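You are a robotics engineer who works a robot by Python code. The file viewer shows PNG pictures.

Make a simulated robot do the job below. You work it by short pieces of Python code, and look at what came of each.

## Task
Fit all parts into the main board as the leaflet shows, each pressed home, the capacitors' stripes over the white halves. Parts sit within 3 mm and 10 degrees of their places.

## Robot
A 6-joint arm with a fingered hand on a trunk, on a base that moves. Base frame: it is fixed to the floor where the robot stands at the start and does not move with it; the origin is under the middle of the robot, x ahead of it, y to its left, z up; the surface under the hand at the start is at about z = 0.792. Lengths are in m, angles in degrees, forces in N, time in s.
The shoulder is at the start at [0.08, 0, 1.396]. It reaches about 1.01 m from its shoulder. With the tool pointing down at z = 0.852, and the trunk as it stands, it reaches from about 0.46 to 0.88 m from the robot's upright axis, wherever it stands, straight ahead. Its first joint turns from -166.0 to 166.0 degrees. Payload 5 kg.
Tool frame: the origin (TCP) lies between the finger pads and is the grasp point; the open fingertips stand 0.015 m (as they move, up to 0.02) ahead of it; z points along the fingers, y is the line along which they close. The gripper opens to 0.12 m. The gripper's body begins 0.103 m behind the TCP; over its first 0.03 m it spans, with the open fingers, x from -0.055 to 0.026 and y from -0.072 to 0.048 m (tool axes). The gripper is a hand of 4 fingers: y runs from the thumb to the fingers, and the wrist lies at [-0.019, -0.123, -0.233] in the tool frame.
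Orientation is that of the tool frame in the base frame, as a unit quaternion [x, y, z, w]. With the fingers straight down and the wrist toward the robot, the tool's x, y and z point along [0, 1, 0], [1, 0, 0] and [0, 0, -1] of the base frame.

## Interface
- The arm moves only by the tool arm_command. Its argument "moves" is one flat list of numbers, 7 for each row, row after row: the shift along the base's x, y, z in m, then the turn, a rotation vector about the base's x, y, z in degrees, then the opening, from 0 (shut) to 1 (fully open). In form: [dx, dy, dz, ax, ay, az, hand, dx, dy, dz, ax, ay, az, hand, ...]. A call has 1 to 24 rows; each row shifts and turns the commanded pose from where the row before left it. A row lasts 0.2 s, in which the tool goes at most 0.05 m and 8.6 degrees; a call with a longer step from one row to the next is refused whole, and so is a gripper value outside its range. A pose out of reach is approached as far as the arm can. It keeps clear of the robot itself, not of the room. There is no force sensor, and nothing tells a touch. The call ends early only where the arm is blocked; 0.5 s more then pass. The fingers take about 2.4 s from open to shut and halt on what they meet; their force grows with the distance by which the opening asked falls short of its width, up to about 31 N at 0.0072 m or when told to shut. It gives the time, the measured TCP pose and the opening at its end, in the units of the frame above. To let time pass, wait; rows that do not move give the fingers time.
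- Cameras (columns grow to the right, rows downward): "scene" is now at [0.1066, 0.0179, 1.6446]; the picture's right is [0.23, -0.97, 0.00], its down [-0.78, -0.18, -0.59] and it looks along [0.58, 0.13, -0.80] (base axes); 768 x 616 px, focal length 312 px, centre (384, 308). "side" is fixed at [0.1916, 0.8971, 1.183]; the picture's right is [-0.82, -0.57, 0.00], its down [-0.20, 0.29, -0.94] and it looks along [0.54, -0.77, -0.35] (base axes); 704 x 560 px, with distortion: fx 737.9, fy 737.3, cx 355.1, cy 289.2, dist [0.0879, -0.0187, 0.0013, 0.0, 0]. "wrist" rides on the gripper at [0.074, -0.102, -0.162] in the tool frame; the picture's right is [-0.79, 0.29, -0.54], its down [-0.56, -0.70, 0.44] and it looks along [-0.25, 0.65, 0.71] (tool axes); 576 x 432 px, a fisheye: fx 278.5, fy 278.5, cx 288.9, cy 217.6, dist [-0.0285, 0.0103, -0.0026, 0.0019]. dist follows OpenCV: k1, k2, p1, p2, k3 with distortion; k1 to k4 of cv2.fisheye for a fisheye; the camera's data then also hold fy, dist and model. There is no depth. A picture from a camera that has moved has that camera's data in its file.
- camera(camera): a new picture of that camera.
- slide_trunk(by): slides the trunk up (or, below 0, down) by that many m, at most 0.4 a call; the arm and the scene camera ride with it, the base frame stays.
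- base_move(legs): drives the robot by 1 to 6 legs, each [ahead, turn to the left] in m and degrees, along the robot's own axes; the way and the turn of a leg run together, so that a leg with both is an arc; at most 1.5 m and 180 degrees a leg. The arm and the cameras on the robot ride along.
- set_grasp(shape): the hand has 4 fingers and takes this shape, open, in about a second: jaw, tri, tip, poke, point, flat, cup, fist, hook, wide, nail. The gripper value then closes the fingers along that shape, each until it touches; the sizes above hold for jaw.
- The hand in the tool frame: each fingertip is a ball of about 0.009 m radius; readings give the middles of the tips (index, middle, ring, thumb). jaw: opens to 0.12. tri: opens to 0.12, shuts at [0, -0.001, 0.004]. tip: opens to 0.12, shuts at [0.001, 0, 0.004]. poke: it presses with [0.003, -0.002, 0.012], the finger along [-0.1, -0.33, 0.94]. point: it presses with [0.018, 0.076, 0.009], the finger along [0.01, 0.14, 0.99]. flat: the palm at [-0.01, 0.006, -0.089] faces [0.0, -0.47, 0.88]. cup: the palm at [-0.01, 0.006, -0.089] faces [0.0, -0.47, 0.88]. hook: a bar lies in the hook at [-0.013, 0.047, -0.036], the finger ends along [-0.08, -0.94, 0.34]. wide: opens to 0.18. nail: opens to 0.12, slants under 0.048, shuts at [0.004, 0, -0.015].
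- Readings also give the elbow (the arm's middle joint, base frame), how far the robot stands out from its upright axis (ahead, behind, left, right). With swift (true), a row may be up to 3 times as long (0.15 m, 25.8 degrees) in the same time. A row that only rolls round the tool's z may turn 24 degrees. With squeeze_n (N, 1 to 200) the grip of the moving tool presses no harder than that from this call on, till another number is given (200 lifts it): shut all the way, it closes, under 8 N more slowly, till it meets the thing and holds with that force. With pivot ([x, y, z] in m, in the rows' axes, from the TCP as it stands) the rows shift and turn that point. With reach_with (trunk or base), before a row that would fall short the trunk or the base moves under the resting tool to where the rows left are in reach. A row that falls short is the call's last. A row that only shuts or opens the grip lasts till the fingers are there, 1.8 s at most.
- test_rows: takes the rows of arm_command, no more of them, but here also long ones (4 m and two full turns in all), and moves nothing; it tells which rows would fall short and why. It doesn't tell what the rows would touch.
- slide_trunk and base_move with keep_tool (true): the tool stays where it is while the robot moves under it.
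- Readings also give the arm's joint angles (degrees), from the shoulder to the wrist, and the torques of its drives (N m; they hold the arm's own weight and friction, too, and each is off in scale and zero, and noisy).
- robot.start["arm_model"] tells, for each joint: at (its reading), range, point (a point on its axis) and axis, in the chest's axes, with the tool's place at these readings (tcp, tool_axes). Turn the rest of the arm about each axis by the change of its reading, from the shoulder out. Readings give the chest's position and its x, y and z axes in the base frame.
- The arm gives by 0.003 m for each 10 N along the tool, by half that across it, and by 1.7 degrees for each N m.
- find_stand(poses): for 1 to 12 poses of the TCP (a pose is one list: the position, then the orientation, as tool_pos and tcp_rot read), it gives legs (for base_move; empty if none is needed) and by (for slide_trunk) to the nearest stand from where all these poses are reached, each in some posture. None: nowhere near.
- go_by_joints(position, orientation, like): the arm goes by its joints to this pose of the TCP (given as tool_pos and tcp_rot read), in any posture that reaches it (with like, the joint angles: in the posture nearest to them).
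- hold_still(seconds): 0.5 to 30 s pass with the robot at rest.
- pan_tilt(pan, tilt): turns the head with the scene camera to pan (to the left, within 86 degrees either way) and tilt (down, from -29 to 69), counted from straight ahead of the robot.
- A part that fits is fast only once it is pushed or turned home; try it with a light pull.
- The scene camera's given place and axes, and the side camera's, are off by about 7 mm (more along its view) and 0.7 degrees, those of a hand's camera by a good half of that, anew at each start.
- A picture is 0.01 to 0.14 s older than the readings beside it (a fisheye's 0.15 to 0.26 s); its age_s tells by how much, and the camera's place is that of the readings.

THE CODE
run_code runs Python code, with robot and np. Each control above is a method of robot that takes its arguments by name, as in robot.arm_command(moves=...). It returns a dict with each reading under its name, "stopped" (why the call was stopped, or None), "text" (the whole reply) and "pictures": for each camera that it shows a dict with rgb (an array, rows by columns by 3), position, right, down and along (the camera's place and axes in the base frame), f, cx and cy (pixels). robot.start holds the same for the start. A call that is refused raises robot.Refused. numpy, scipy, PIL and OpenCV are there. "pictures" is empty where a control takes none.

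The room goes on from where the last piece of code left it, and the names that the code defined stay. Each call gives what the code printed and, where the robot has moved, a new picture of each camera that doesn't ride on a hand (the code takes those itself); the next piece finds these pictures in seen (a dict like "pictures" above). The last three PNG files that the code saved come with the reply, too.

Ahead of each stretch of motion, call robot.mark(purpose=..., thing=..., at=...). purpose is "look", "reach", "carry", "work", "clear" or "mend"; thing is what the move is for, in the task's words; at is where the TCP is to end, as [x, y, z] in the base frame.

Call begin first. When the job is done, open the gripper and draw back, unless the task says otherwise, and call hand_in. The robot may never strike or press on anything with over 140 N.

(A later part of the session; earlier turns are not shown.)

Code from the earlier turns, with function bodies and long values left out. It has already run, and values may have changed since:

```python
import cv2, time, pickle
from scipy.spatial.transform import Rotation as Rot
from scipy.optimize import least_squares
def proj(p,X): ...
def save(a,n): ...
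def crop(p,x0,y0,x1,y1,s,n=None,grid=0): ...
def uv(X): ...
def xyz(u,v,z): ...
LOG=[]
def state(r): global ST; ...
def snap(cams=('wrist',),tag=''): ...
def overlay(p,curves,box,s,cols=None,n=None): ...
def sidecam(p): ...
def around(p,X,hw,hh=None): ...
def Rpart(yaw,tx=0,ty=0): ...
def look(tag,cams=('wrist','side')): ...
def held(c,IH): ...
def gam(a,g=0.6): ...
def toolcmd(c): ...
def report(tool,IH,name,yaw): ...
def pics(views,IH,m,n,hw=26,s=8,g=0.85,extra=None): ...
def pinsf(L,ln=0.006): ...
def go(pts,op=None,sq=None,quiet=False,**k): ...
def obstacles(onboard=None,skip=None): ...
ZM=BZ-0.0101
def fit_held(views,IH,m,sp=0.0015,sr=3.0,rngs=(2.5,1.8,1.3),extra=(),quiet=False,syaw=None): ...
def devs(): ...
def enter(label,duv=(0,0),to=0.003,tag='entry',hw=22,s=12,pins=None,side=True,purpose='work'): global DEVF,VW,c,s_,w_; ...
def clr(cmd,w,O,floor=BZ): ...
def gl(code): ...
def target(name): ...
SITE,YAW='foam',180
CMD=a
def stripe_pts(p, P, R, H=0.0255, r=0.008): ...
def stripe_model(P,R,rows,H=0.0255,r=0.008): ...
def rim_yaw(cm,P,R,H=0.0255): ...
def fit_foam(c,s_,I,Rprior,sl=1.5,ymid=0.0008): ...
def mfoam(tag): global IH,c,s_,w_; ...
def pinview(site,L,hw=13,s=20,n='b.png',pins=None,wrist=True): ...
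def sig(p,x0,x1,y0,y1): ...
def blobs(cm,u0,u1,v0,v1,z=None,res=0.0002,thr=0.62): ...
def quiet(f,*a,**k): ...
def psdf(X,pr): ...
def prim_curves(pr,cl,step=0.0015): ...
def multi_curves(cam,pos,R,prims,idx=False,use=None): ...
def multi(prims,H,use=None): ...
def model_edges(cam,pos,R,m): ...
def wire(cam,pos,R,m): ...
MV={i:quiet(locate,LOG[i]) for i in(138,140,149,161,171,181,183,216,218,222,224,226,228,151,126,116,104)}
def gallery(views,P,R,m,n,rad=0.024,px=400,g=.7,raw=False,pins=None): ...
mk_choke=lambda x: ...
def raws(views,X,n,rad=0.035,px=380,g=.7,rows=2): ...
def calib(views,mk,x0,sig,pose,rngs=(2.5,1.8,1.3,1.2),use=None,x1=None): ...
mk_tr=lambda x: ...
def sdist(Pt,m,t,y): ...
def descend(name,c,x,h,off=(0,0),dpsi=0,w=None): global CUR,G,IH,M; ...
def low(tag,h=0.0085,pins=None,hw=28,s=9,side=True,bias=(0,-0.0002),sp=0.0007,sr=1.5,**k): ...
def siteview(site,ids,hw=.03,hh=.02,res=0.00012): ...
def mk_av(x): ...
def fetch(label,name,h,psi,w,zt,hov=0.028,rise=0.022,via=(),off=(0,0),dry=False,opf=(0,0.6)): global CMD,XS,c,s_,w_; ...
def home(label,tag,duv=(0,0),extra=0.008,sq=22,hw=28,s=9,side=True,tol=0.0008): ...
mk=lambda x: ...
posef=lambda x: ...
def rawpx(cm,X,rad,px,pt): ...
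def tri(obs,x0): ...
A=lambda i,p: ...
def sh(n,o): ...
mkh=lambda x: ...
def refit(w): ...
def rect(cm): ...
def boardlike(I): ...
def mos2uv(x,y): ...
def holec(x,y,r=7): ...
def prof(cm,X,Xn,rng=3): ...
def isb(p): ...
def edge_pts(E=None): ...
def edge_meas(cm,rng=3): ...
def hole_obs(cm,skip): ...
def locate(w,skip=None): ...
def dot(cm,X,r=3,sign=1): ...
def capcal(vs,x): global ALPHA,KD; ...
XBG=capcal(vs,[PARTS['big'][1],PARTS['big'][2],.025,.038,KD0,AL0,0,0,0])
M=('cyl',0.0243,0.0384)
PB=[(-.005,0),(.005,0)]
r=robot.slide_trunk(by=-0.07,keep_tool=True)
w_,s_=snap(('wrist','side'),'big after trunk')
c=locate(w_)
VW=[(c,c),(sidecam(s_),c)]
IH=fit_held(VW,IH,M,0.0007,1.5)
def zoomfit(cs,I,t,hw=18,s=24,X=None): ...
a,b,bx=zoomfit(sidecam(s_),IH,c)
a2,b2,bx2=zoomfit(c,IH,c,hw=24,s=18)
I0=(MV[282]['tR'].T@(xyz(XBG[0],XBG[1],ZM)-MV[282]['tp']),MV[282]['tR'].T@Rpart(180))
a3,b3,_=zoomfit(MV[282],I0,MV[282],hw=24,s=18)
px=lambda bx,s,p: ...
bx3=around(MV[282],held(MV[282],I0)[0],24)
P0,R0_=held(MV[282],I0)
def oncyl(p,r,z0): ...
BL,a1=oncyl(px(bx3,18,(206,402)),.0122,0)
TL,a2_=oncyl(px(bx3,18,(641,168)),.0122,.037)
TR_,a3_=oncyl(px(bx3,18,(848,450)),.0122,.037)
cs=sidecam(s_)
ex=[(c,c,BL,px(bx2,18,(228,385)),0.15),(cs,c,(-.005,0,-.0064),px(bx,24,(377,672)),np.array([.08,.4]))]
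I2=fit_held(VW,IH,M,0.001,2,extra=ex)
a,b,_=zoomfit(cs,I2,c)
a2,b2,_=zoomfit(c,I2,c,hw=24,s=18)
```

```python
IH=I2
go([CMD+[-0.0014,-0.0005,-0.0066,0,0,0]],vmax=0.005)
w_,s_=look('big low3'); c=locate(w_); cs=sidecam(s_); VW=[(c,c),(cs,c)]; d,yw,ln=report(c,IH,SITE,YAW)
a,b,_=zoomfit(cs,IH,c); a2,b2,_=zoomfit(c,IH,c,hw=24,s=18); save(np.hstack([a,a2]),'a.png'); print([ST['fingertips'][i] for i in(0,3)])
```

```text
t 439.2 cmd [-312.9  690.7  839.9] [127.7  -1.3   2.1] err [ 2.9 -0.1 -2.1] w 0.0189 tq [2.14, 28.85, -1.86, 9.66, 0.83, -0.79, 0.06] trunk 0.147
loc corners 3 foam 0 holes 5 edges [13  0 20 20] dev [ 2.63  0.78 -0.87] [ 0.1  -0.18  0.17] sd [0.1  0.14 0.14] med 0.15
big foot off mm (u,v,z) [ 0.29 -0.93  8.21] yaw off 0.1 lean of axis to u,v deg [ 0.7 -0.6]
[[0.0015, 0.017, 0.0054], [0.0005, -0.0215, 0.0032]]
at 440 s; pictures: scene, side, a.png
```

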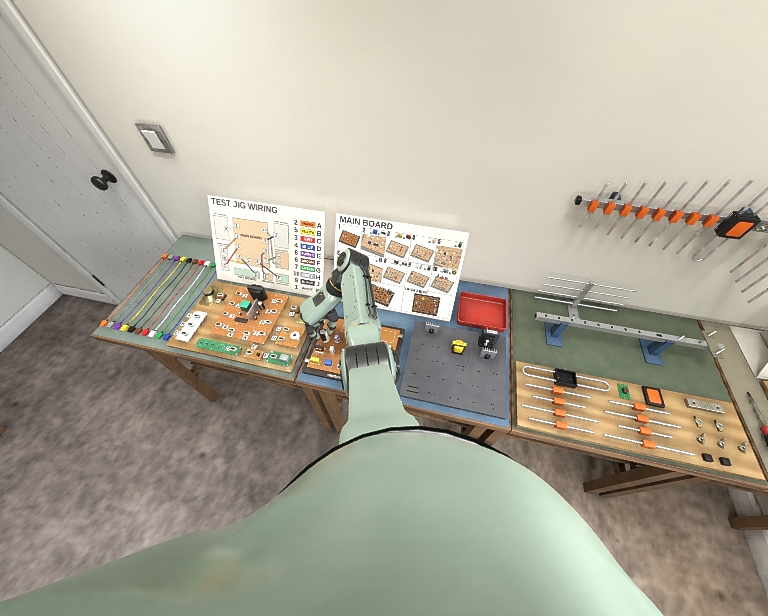

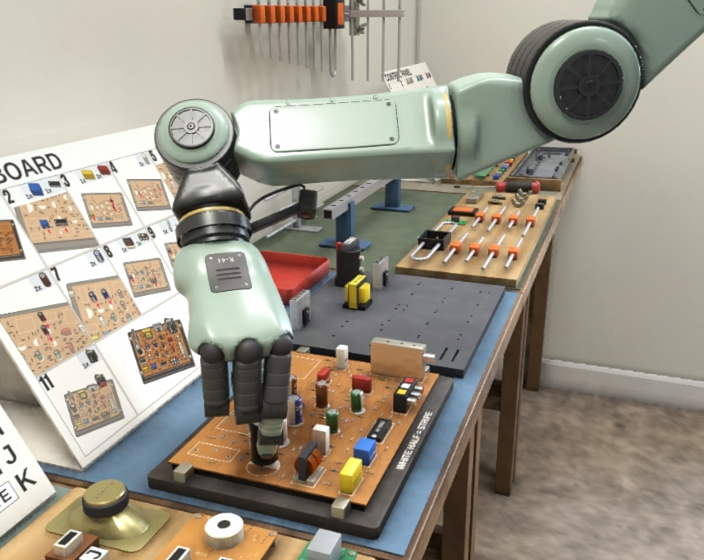

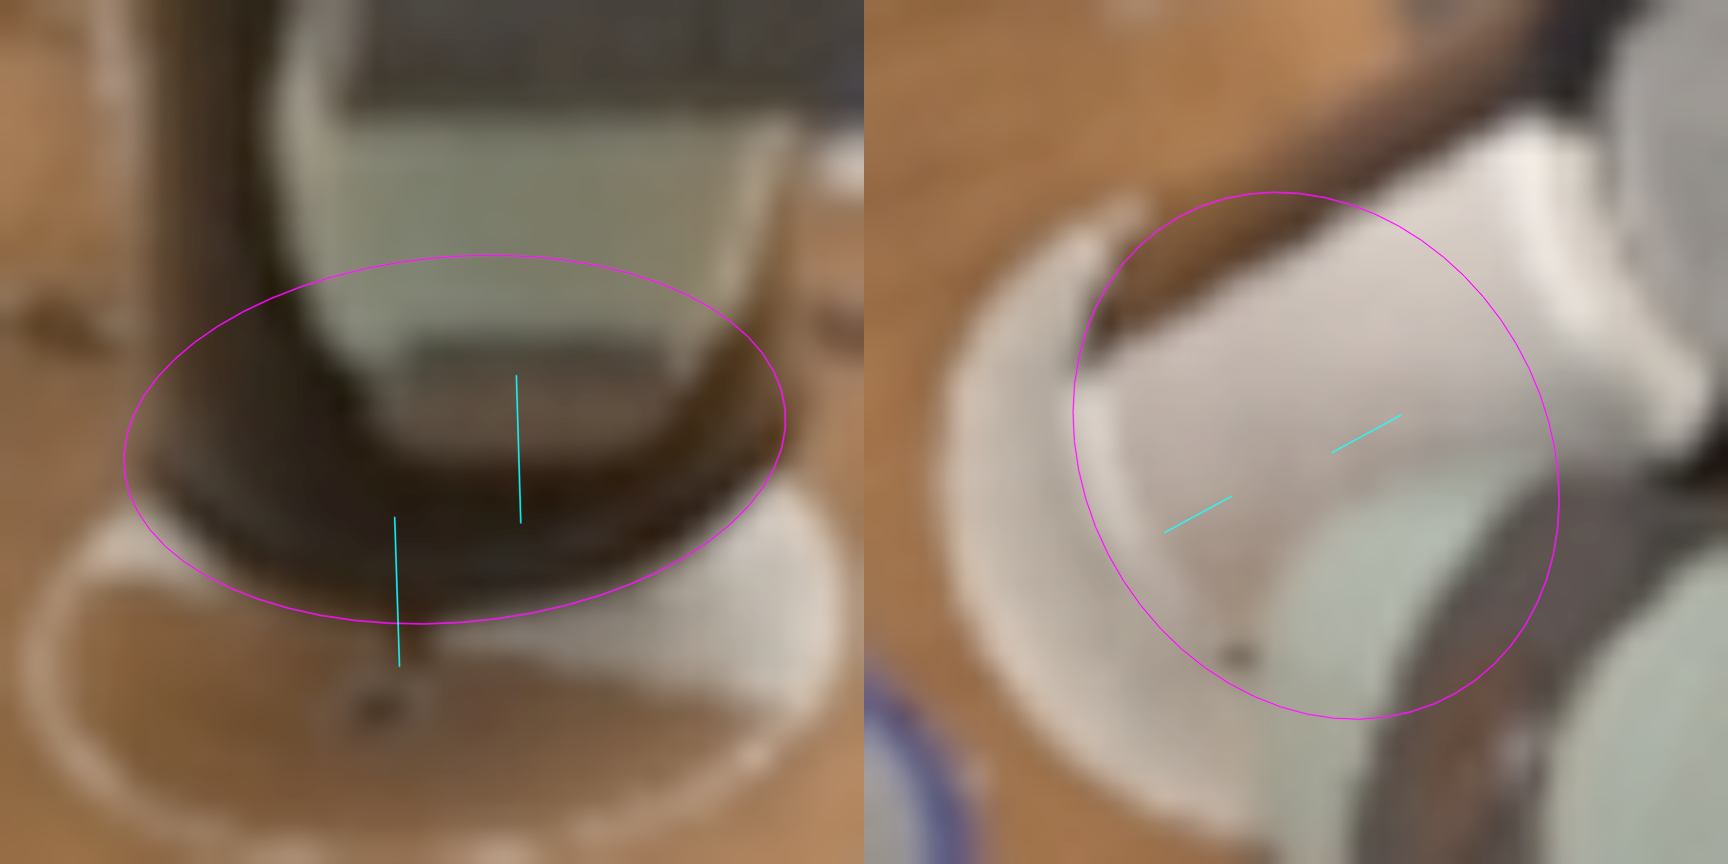

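```python
bx=around(cs,held(c,IH)[0],18); bx2=around(c,held(c,IH)[0],24)
ex=[(c,c,BL,px(bx2,18,(214,383)),0.15),(cs,c,(-.005,0,-.0064),px(bx,24,(415,668)),np.array([.12,.6]))]
I2=fit_held(VW,IH,M,0.001,2,extra=ex); d,yw,ln=report(c,I2,SITE,YAW); print(I2[0]*1e3)
a,b,_=zoomfit(cs,I2,c); a2,b2,_=zoomfit(c,I2,c,hw=24,s=18); save(np.hstack([a,b]),'a.png'); pics(VW,I2,M,'b.png',hw=46,s=7,g=.75,extra=pinsf(PB))
print(clr(np.r_[uv(c['tp']),CMD[3:]],0.021,obstacles(skip='big')), clr(np.r_[uv(c['tp'])-[0,0,.010],CMD[3:]],0.021,obstacles(skip='big')))
print([(LOG[i]['tag'],LOG[i]['st']['fingertips'][3],LOG[i]['st']['width']) for i in range(284,len(LOG),2)])
```

```text
fit: shift mm(tool) [ 0.27 -0.04  0.27] rot deg(tool) [0.7 0.8 0.5] sd rot [0.5 0.2 0.7] n/med [(43, 0.13), (21, 0.23)]
big foot off mm (u,v,z) [ 0.96 -1.23  7.94] yaw off -0.4 lean of axis to u,v deg [-0.3 -0.4]
[ 2.64782472 -3.08331665 28.30163885]
([(11.5, 'choke'), (12.7, 'blueB')], 22.5) ([(8.3, 'choke'), (8.7, 'blueB')], 12.5)
[('big gripped', [-0.0003, -0.0198, 0.0033], 0.0189), ('big over site', [0.0008, -0.02, 0.003], 0.0189), ('big low', [0.001, -0.0197, 0.0029], 0.0188), ('big low2', [0.001, -0.0197, 0.0029], 0.0188), ('big after trunk', [0.0011, -0.0193, 0.0026], 0.0189), ('big low3', [0.0005, -0.0215, 0.0032], 0.0189)]
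at 440 s; pictures: a.png, b.png
```

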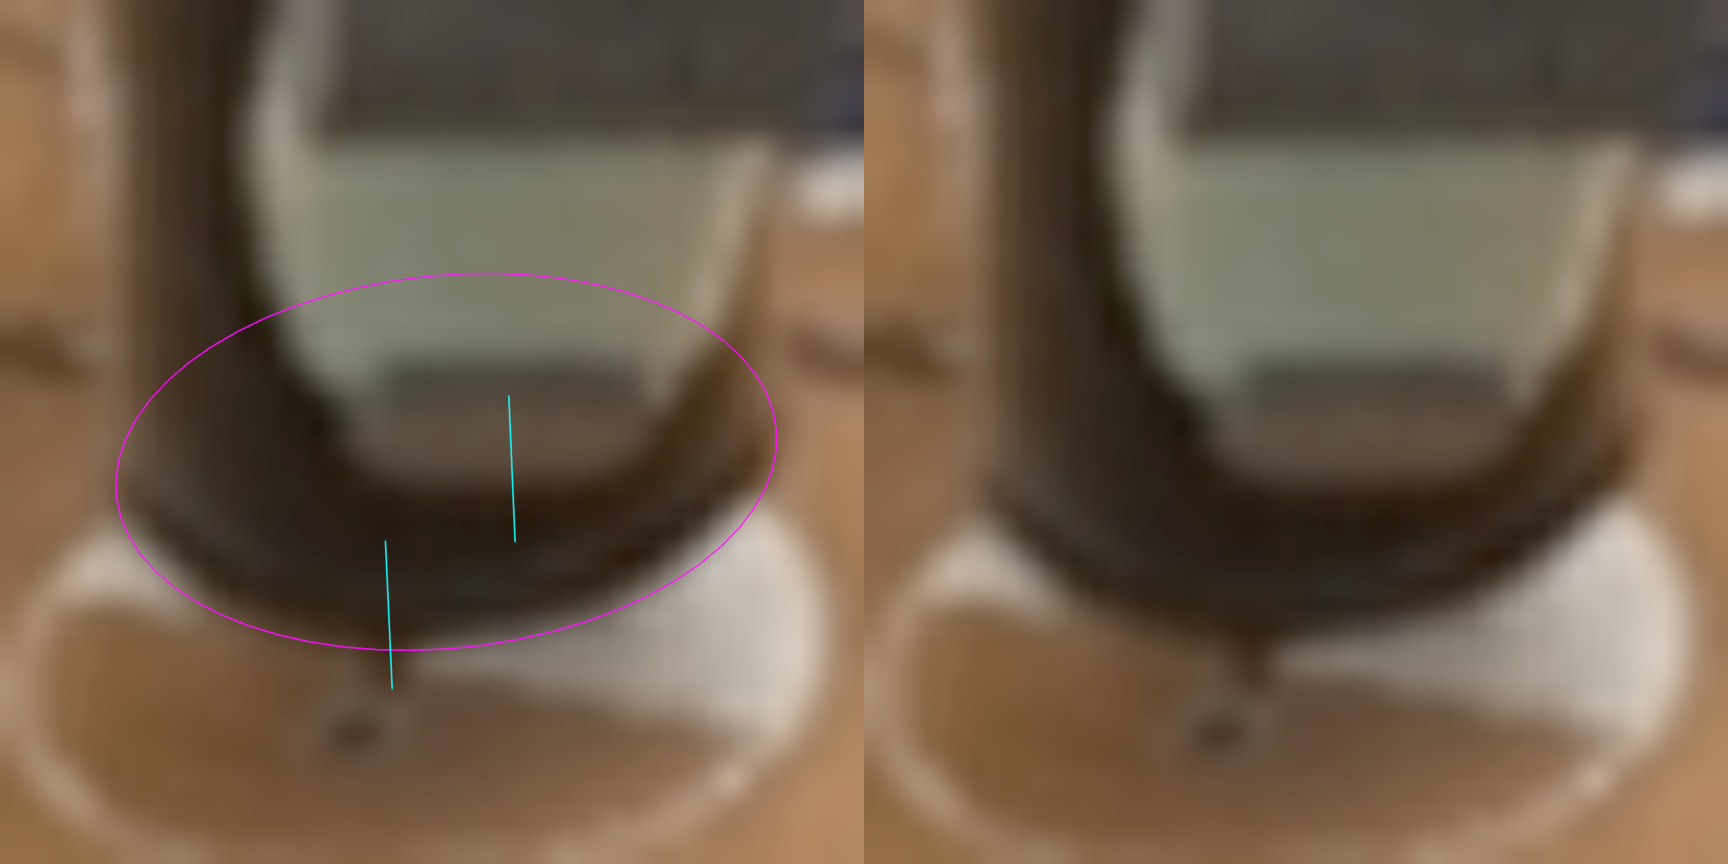

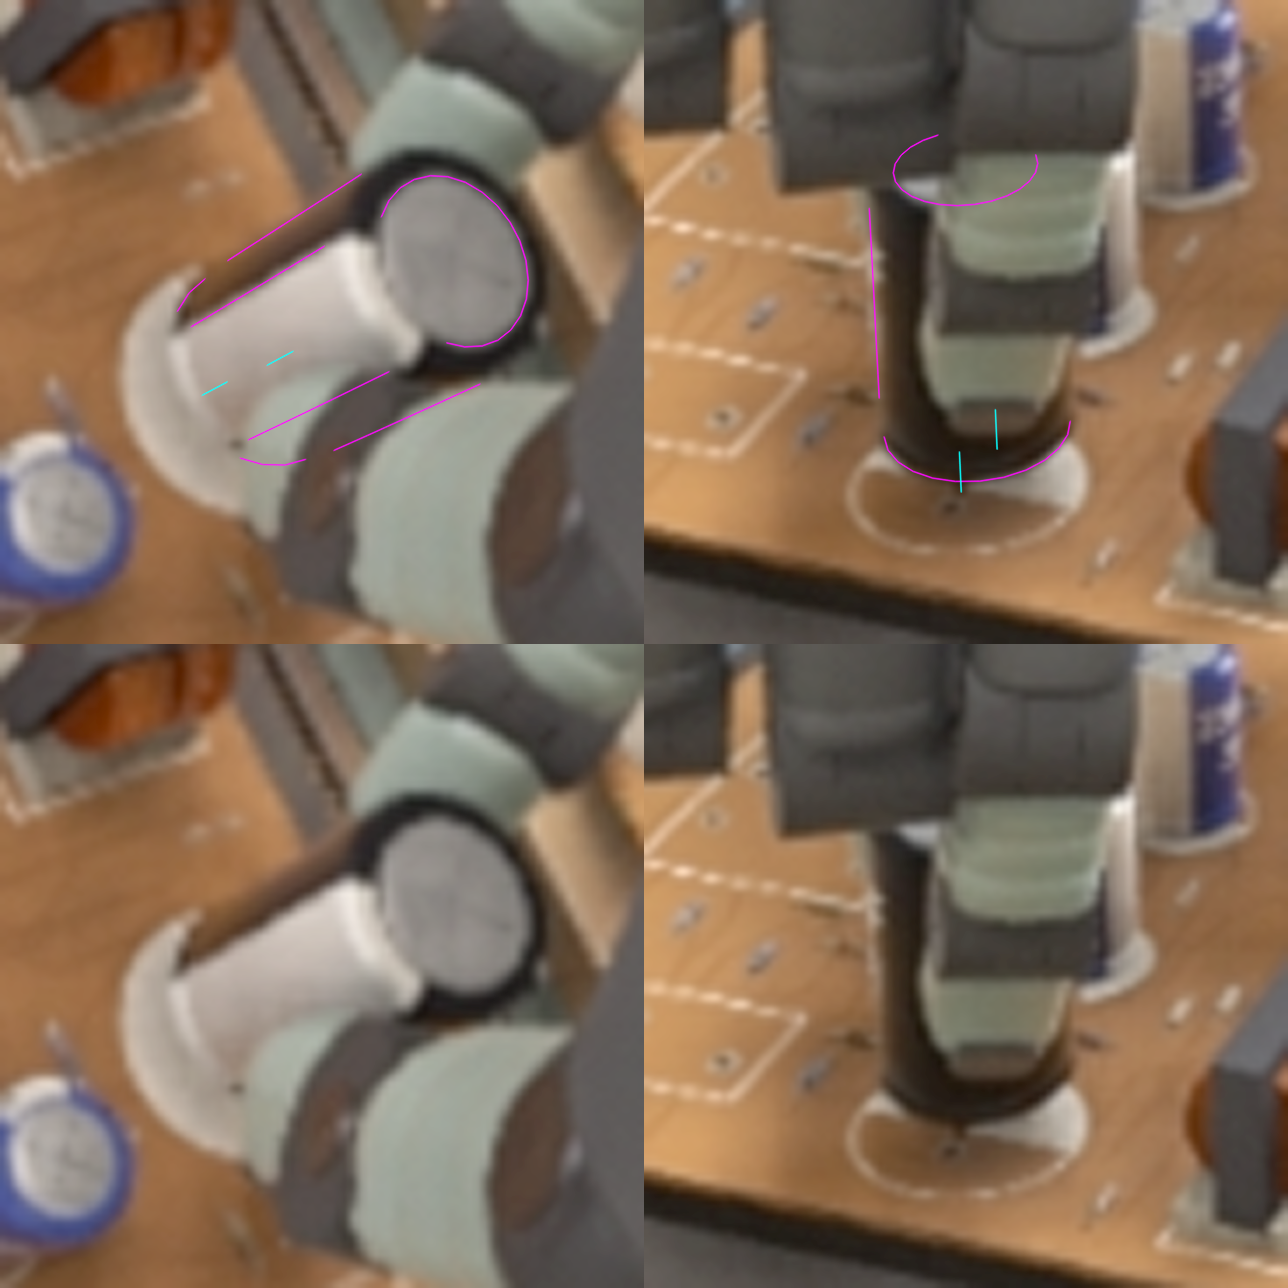

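```python
IH=I2
go([CMD+[-0.0009,0.0011,-0.0006,0,0,0]],vmax=0.003)
w_,s_=look('big low4'); c=locate(w_); cs=sidecam(s_); VW=[(c,c),(cs,c)]; d,yw,ln=report(c,IH,SITE,YAW)
a,b,_=zoomfit(cs,IH,c); a2,b2,_=zoomfit(c,IH,c,hw=24,s=18); save(np.hstack([a,a2]),'a.png'); print([ST['fingertips'][i] for i in(0,3)])
```

```text
t 440.3 cmd [-313.8  691.8  839.3] [127.7  -1.3   2.1] err [ 0.2  0.4 -1.2] w 0.0189 tq [2.15, 28.6, -1.85, 9.53, 0.8, -0.84, 0.04] trunk 0.147
loc corners 4 foam 0 holes 5 edges [14  0 18 20] dev [ 2.12  1.08 -0.68] [ 0.05 -0.15  0.16] sd [0.09 0.13 0.13] med 0.15
big foot off mm (u,v,z) [-0.46  0.15  7.53] yaw off -0.4 lean of axis to u,v deg [-0.3 -0.4]
[[0.0015, 0.017, 0.0054], [0.0005, -0.0215, 0.0032]]
at 441 s; pictures: scene, side, a.png
```

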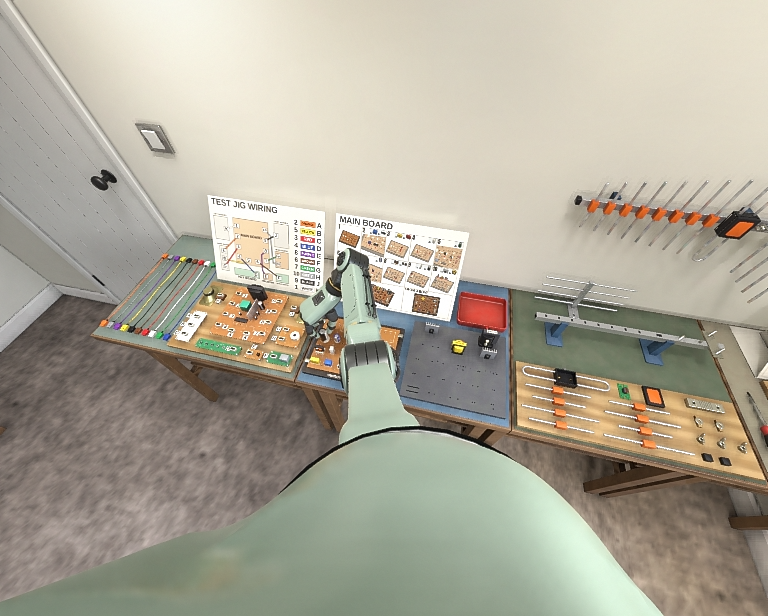

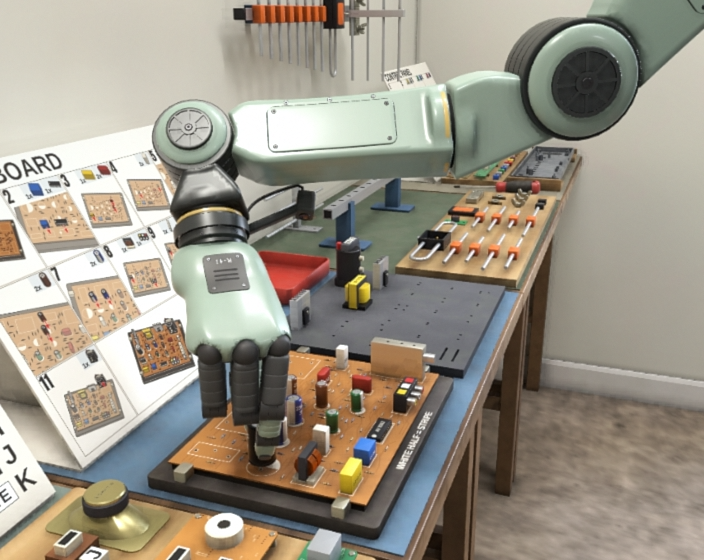

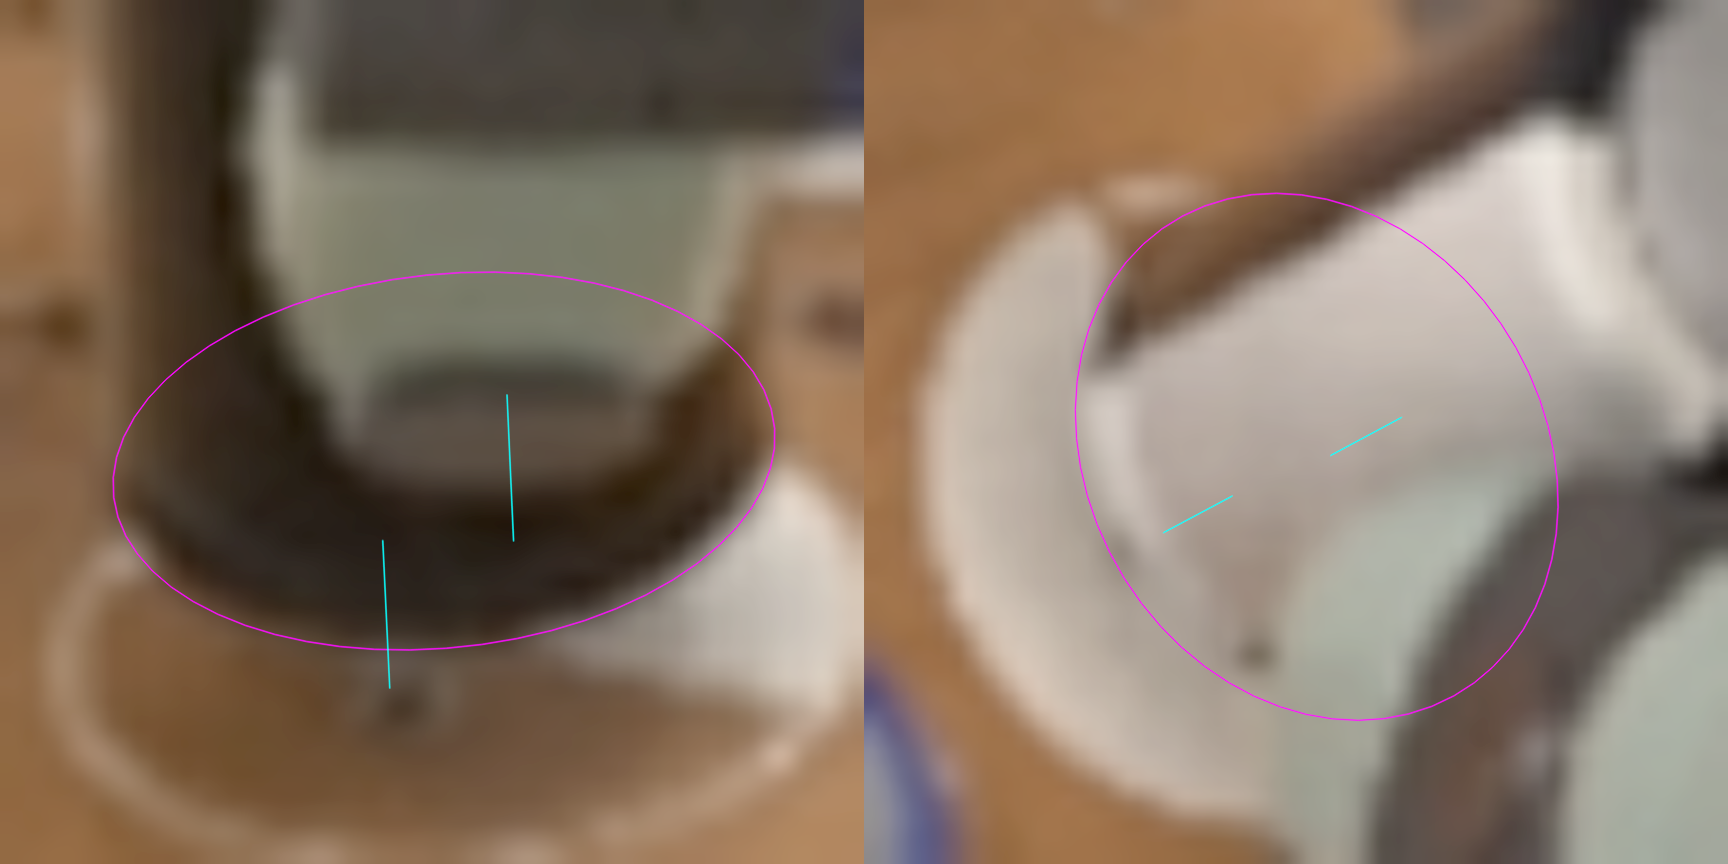

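```python
d,load=enter('big capacitor',duv=(0.0005,-0.0002),to=0.0024,pins=PB,hw=40,s=7)
pinview('big',[LOG[-3],s_],hw=18,s=16,wrist=True)
```

```text
t 441.6 cmd [-313.3  691.6  834.2] [127.7  -1.3   2.1] err [1.8 1.8 1.1] w 0.0192 tq [2.3, 25.25, -1.72, 7.74, 0.05, -0.63, -0.08] trunk 0.147
loc corners 4 foam 0 holes 4 edges [10  0 10 20] dev [2.13 1.65 1.48] [ 0.09 -0.1   0.2 ] sd [0.09 0.13 0.13] med 0.13
fit: shift mm(tool) [-0.43 -0.3  -0.55] rot deg(tool) [-0.2  1.4  0.8] sd rot [0.8 0.5 0.8] n/med [(40, 0.11), (21, 0.31)]
big foot off mm (u,v,z) [0.38 0.49 5.1 ] yaw off -1.2 lean of axis to u,v deg [-1.   0.8]
load ~ 7.2 [[0.0015, 0.017, 0.0054], [0.0015, -0.0208, 0.0022]]
at 442 s; pictures: scene, side, a.png, b.png
```

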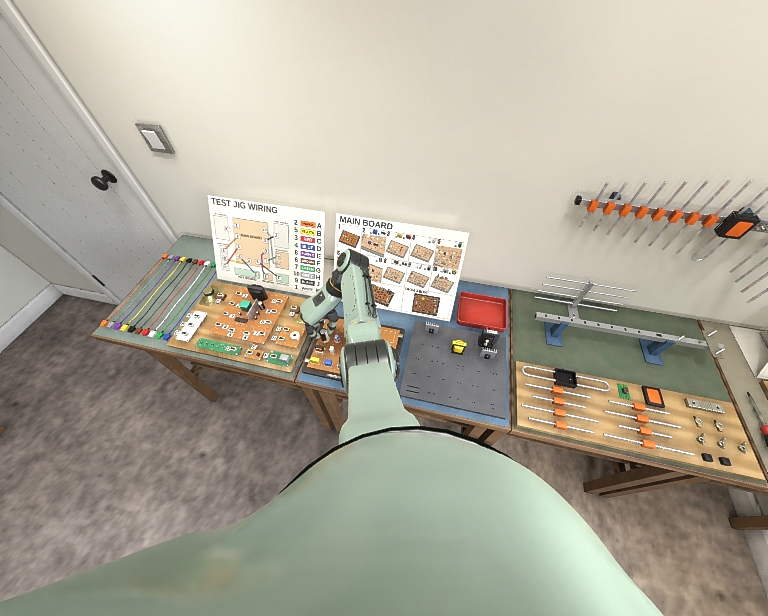

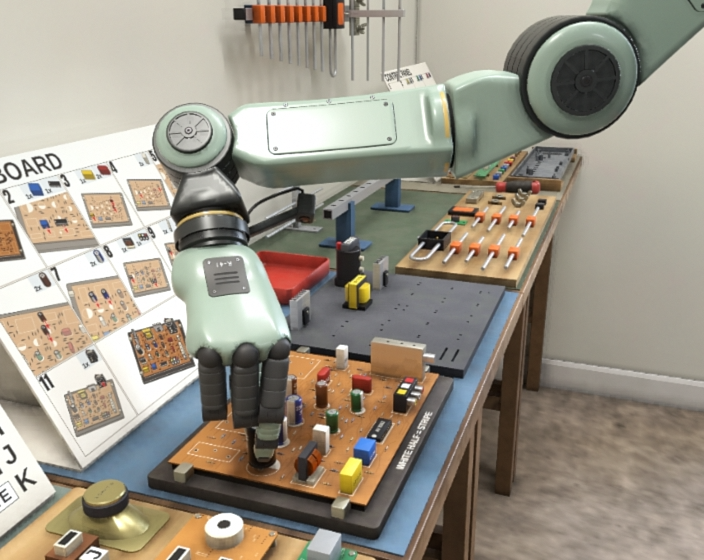

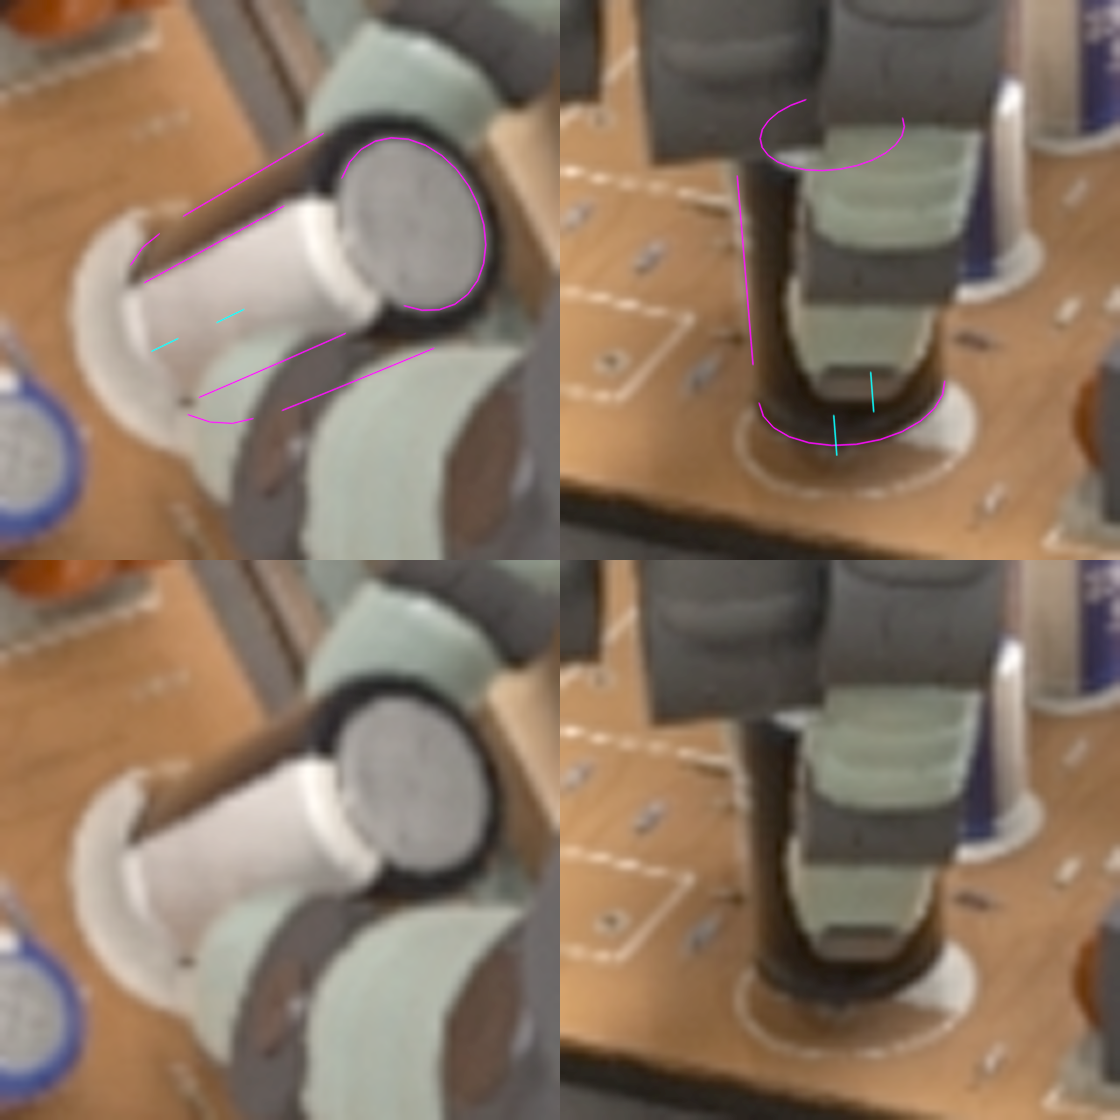

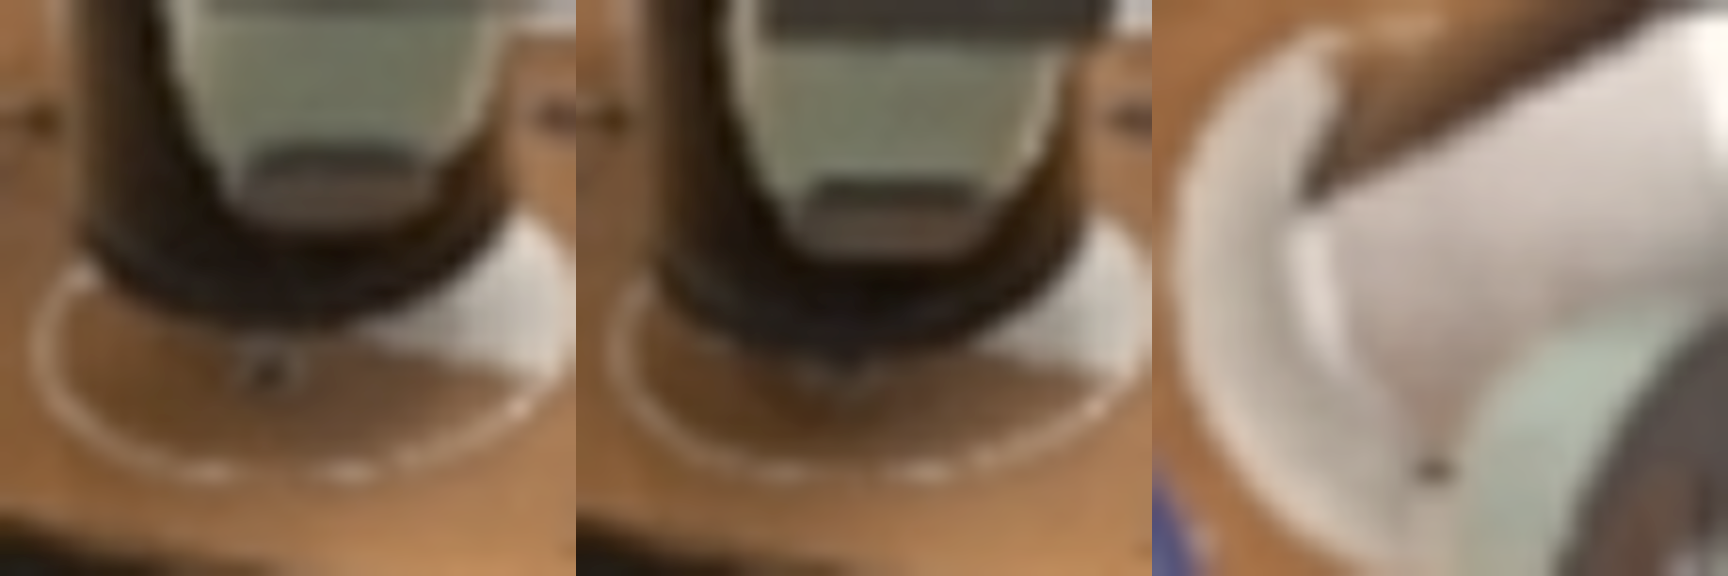

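```python
home('big capacitor','big',duv=(0.0005,-0.0014),extra=0.008,sq=22,hw=40,s=7)
```

```text
t 443.3 cmd [-312.8  690.2  823.8] [127.7  -1.3   2.1] err [2.  3.2 5.2] w 0.0194 tq [1.89, 21.41, -1.9, 5.94, -0.57, -0.19, -0.14] trunk 0.147
loc corners 4 foam 0 holes 3 edges [10  0 14 19] dev [1.95 2.65 5.8 ] [ 0.17 -0.08  0.12] sd [0.09 0.13 0.13] med 0.18
w 0.0194 load N ~ 21.6 tool over board 26.9 foot if unmoved [ 0.3  0.2 -1.5]
big seat mm [ 0.07  0.34 -0.26] [41, 17]
[[0.0016, 0.0162, 0.0053], [0.0005, -0.02, 0.0028]]
fit: shift mm(tool) [ 0.09 -0.16 -0.1 ] rot deg(tool) [0.2 0.5 0.4] sd rot [0.8 0.5 0.8] n/med [(42, 0.1), (21, 0.42)]
big foot off mm (u,v,z) [ 0.47  0.21 -0.17] yaw off -0.4 lean of axis to u,v deg [-0.5  0.3]
t 445.2 cmd [-312.8  690.2  833.6] [127.7  -1.3   2.1] err [ 2.6  1.9 -2.3] w 0.0178 tq [1.76, 29.12, -1.75, 9.11, 1.36, -1.37, 0.1] trunk 0.147
loc corners 4 foam 0 holes 6 edges [ 9  0 14 19] dev [ 2.15  1.41 -2.16] [ 0.05 -0.18  0.17] sd [0.08 0.13 0.13] med 0.15
w 0.02 load N ~ -4.9 tool over board 28.8 foot if unmoved [ 0.6 -1.1  0.4]
big seat mm [ 0.33 -0.14 -0.16] [39, 21]
at 446 s; pictures: scene, side, b.png, c.png
```

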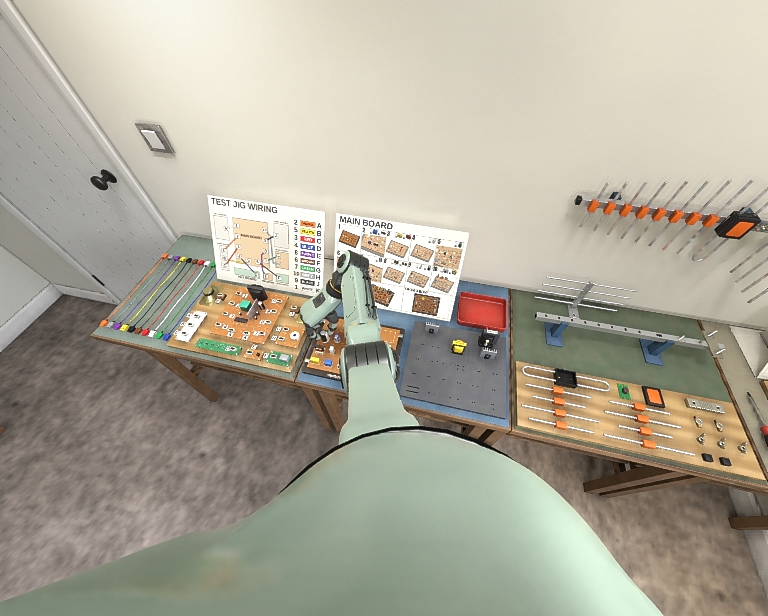

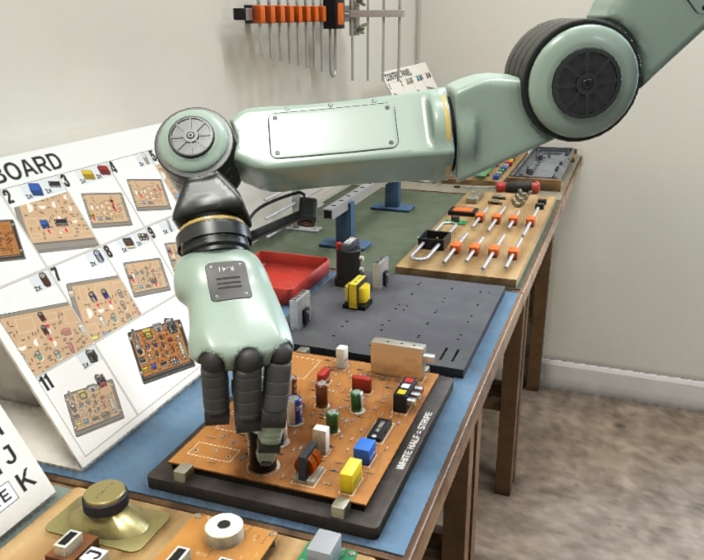

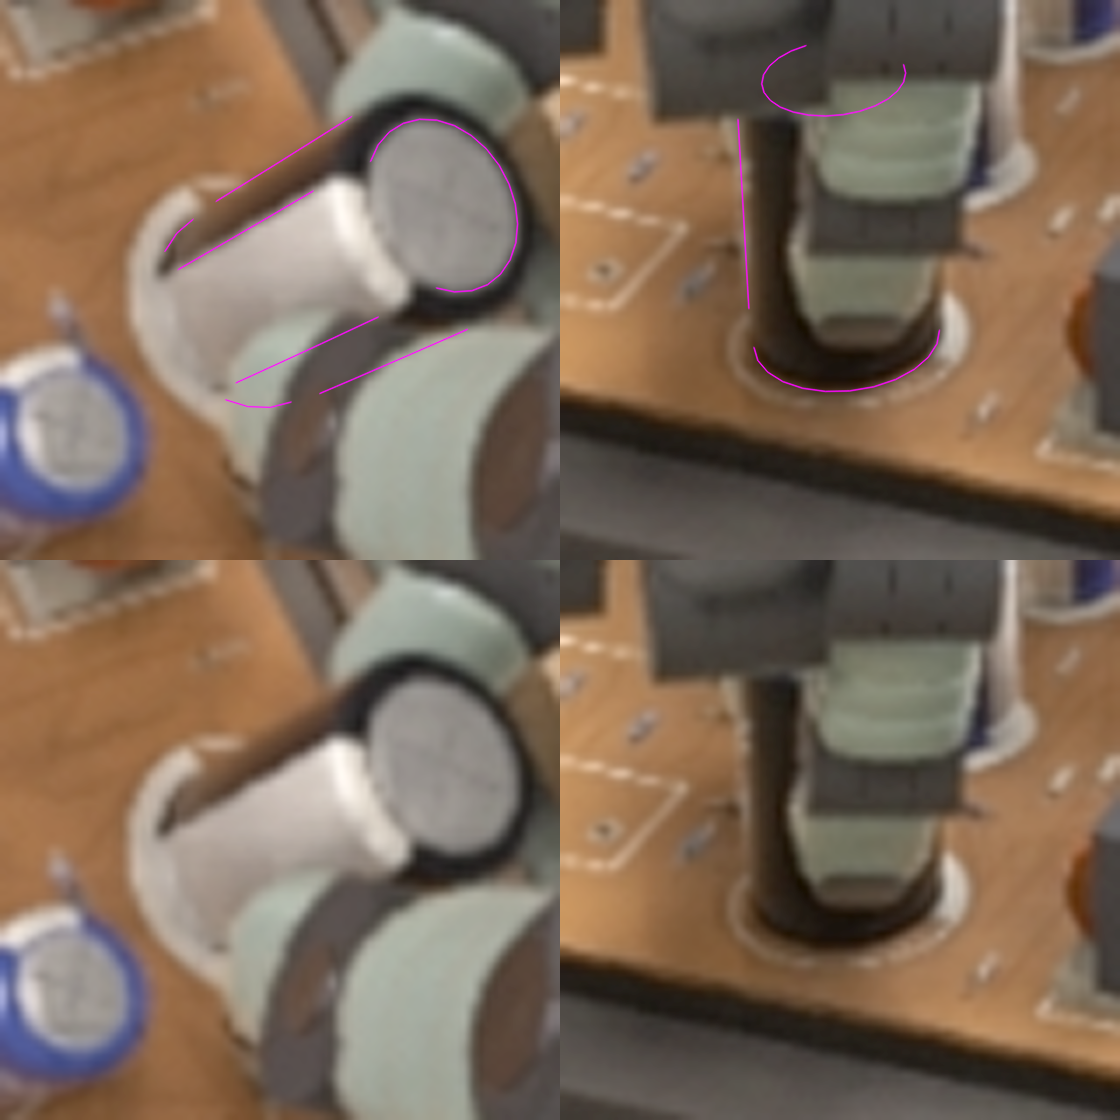

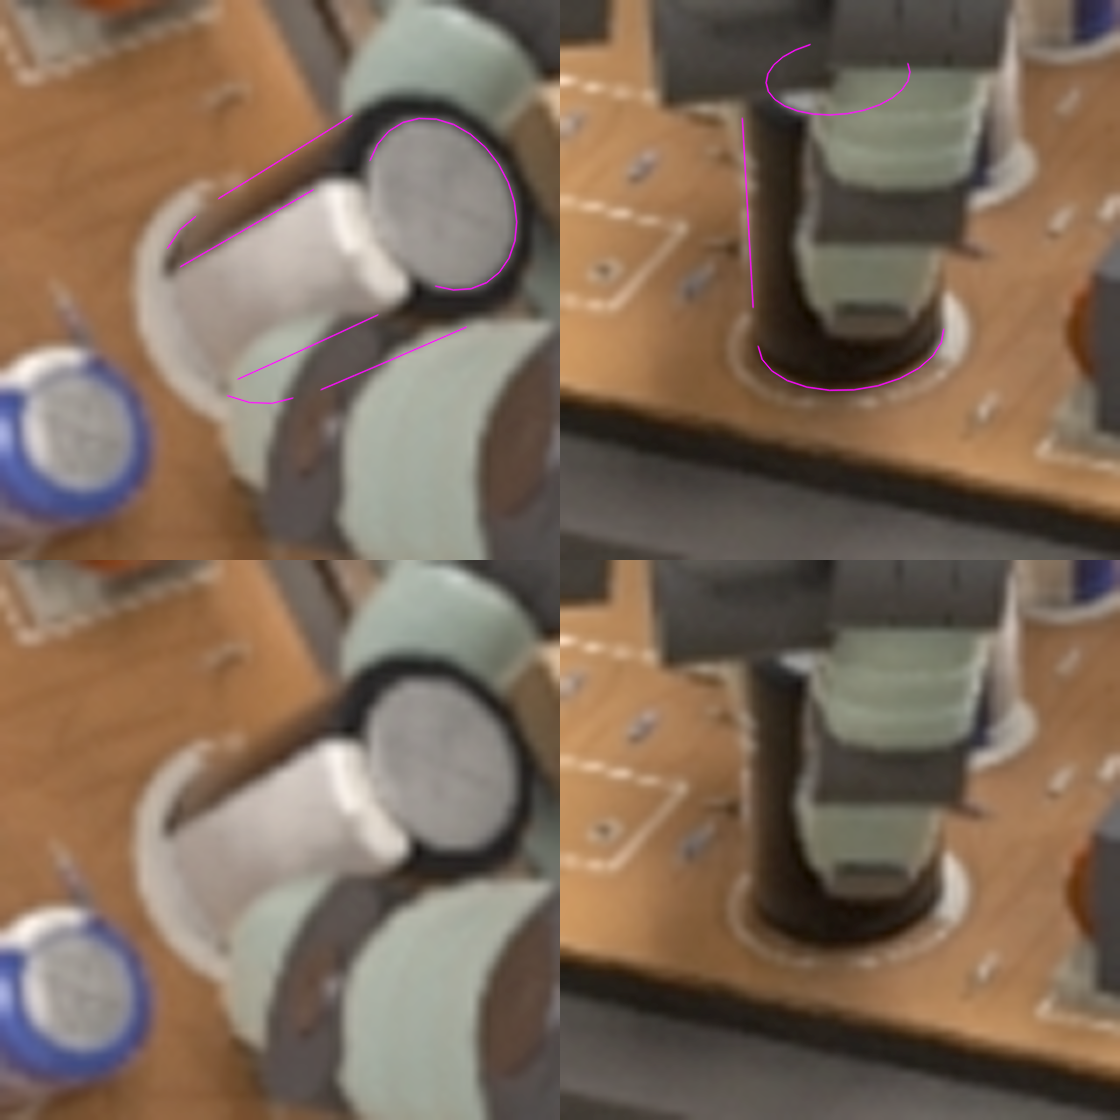

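```python
CMD=CMD+[0.0029,-0.0008,0.0007,0,0,-0.08]; ST['cmd']=CMD.copy()
Xt=xyz(.1111,.7538,ZM+.02)
raws([MV[i] for i in (138,140,149,181,240,266,280,222)],Xt,'a.png',rad=.04,px=450)
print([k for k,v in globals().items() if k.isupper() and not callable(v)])
# leaflet top view, as seen in an earlier wrist picture
p=LOG[270]; save(np.hstack([gam(crop(LOG[270],395,372,475,432,10),1.0),cv2.resize(gam(crop(LOG[281],195,265,275,345,8),1.0),(600,600))]),'b.png')
```

```text
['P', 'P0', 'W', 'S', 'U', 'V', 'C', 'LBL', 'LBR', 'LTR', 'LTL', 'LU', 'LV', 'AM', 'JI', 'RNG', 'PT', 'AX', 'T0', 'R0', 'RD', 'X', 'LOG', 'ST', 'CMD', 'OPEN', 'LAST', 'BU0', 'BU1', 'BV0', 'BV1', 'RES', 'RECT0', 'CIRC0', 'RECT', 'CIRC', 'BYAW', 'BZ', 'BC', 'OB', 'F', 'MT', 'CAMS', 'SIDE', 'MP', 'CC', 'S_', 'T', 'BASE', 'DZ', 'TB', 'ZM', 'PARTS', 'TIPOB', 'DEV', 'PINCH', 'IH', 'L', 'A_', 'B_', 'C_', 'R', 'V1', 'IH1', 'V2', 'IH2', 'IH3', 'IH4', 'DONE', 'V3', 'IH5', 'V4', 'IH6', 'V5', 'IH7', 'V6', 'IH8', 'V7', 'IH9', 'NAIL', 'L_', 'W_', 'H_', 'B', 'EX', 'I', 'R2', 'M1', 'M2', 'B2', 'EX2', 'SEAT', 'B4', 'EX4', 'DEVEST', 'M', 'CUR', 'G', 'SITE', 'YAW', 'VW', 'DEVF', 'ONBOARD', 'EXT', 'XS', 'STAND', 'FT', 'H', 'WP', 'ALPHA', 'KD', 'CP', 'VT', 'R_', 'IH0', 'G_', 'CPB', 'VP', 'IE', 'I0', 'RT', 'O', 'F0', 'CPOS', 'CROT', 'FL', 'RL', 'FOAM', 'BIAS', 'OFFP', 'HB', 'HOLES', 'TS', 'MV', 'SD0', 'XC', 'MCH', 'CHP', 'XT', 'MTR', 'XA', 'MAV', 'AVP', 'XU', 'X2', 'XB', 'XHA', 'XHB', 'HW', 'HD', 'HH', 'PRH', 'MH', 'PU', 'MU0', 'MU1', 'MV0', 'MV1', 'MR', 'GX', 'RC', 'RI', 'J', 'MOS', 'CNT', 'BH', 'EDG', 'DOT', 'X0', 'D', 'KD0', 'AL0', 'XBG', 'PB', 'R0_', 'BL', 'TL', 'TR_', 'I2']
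at 446 s; pictures: a.png, b.png
```

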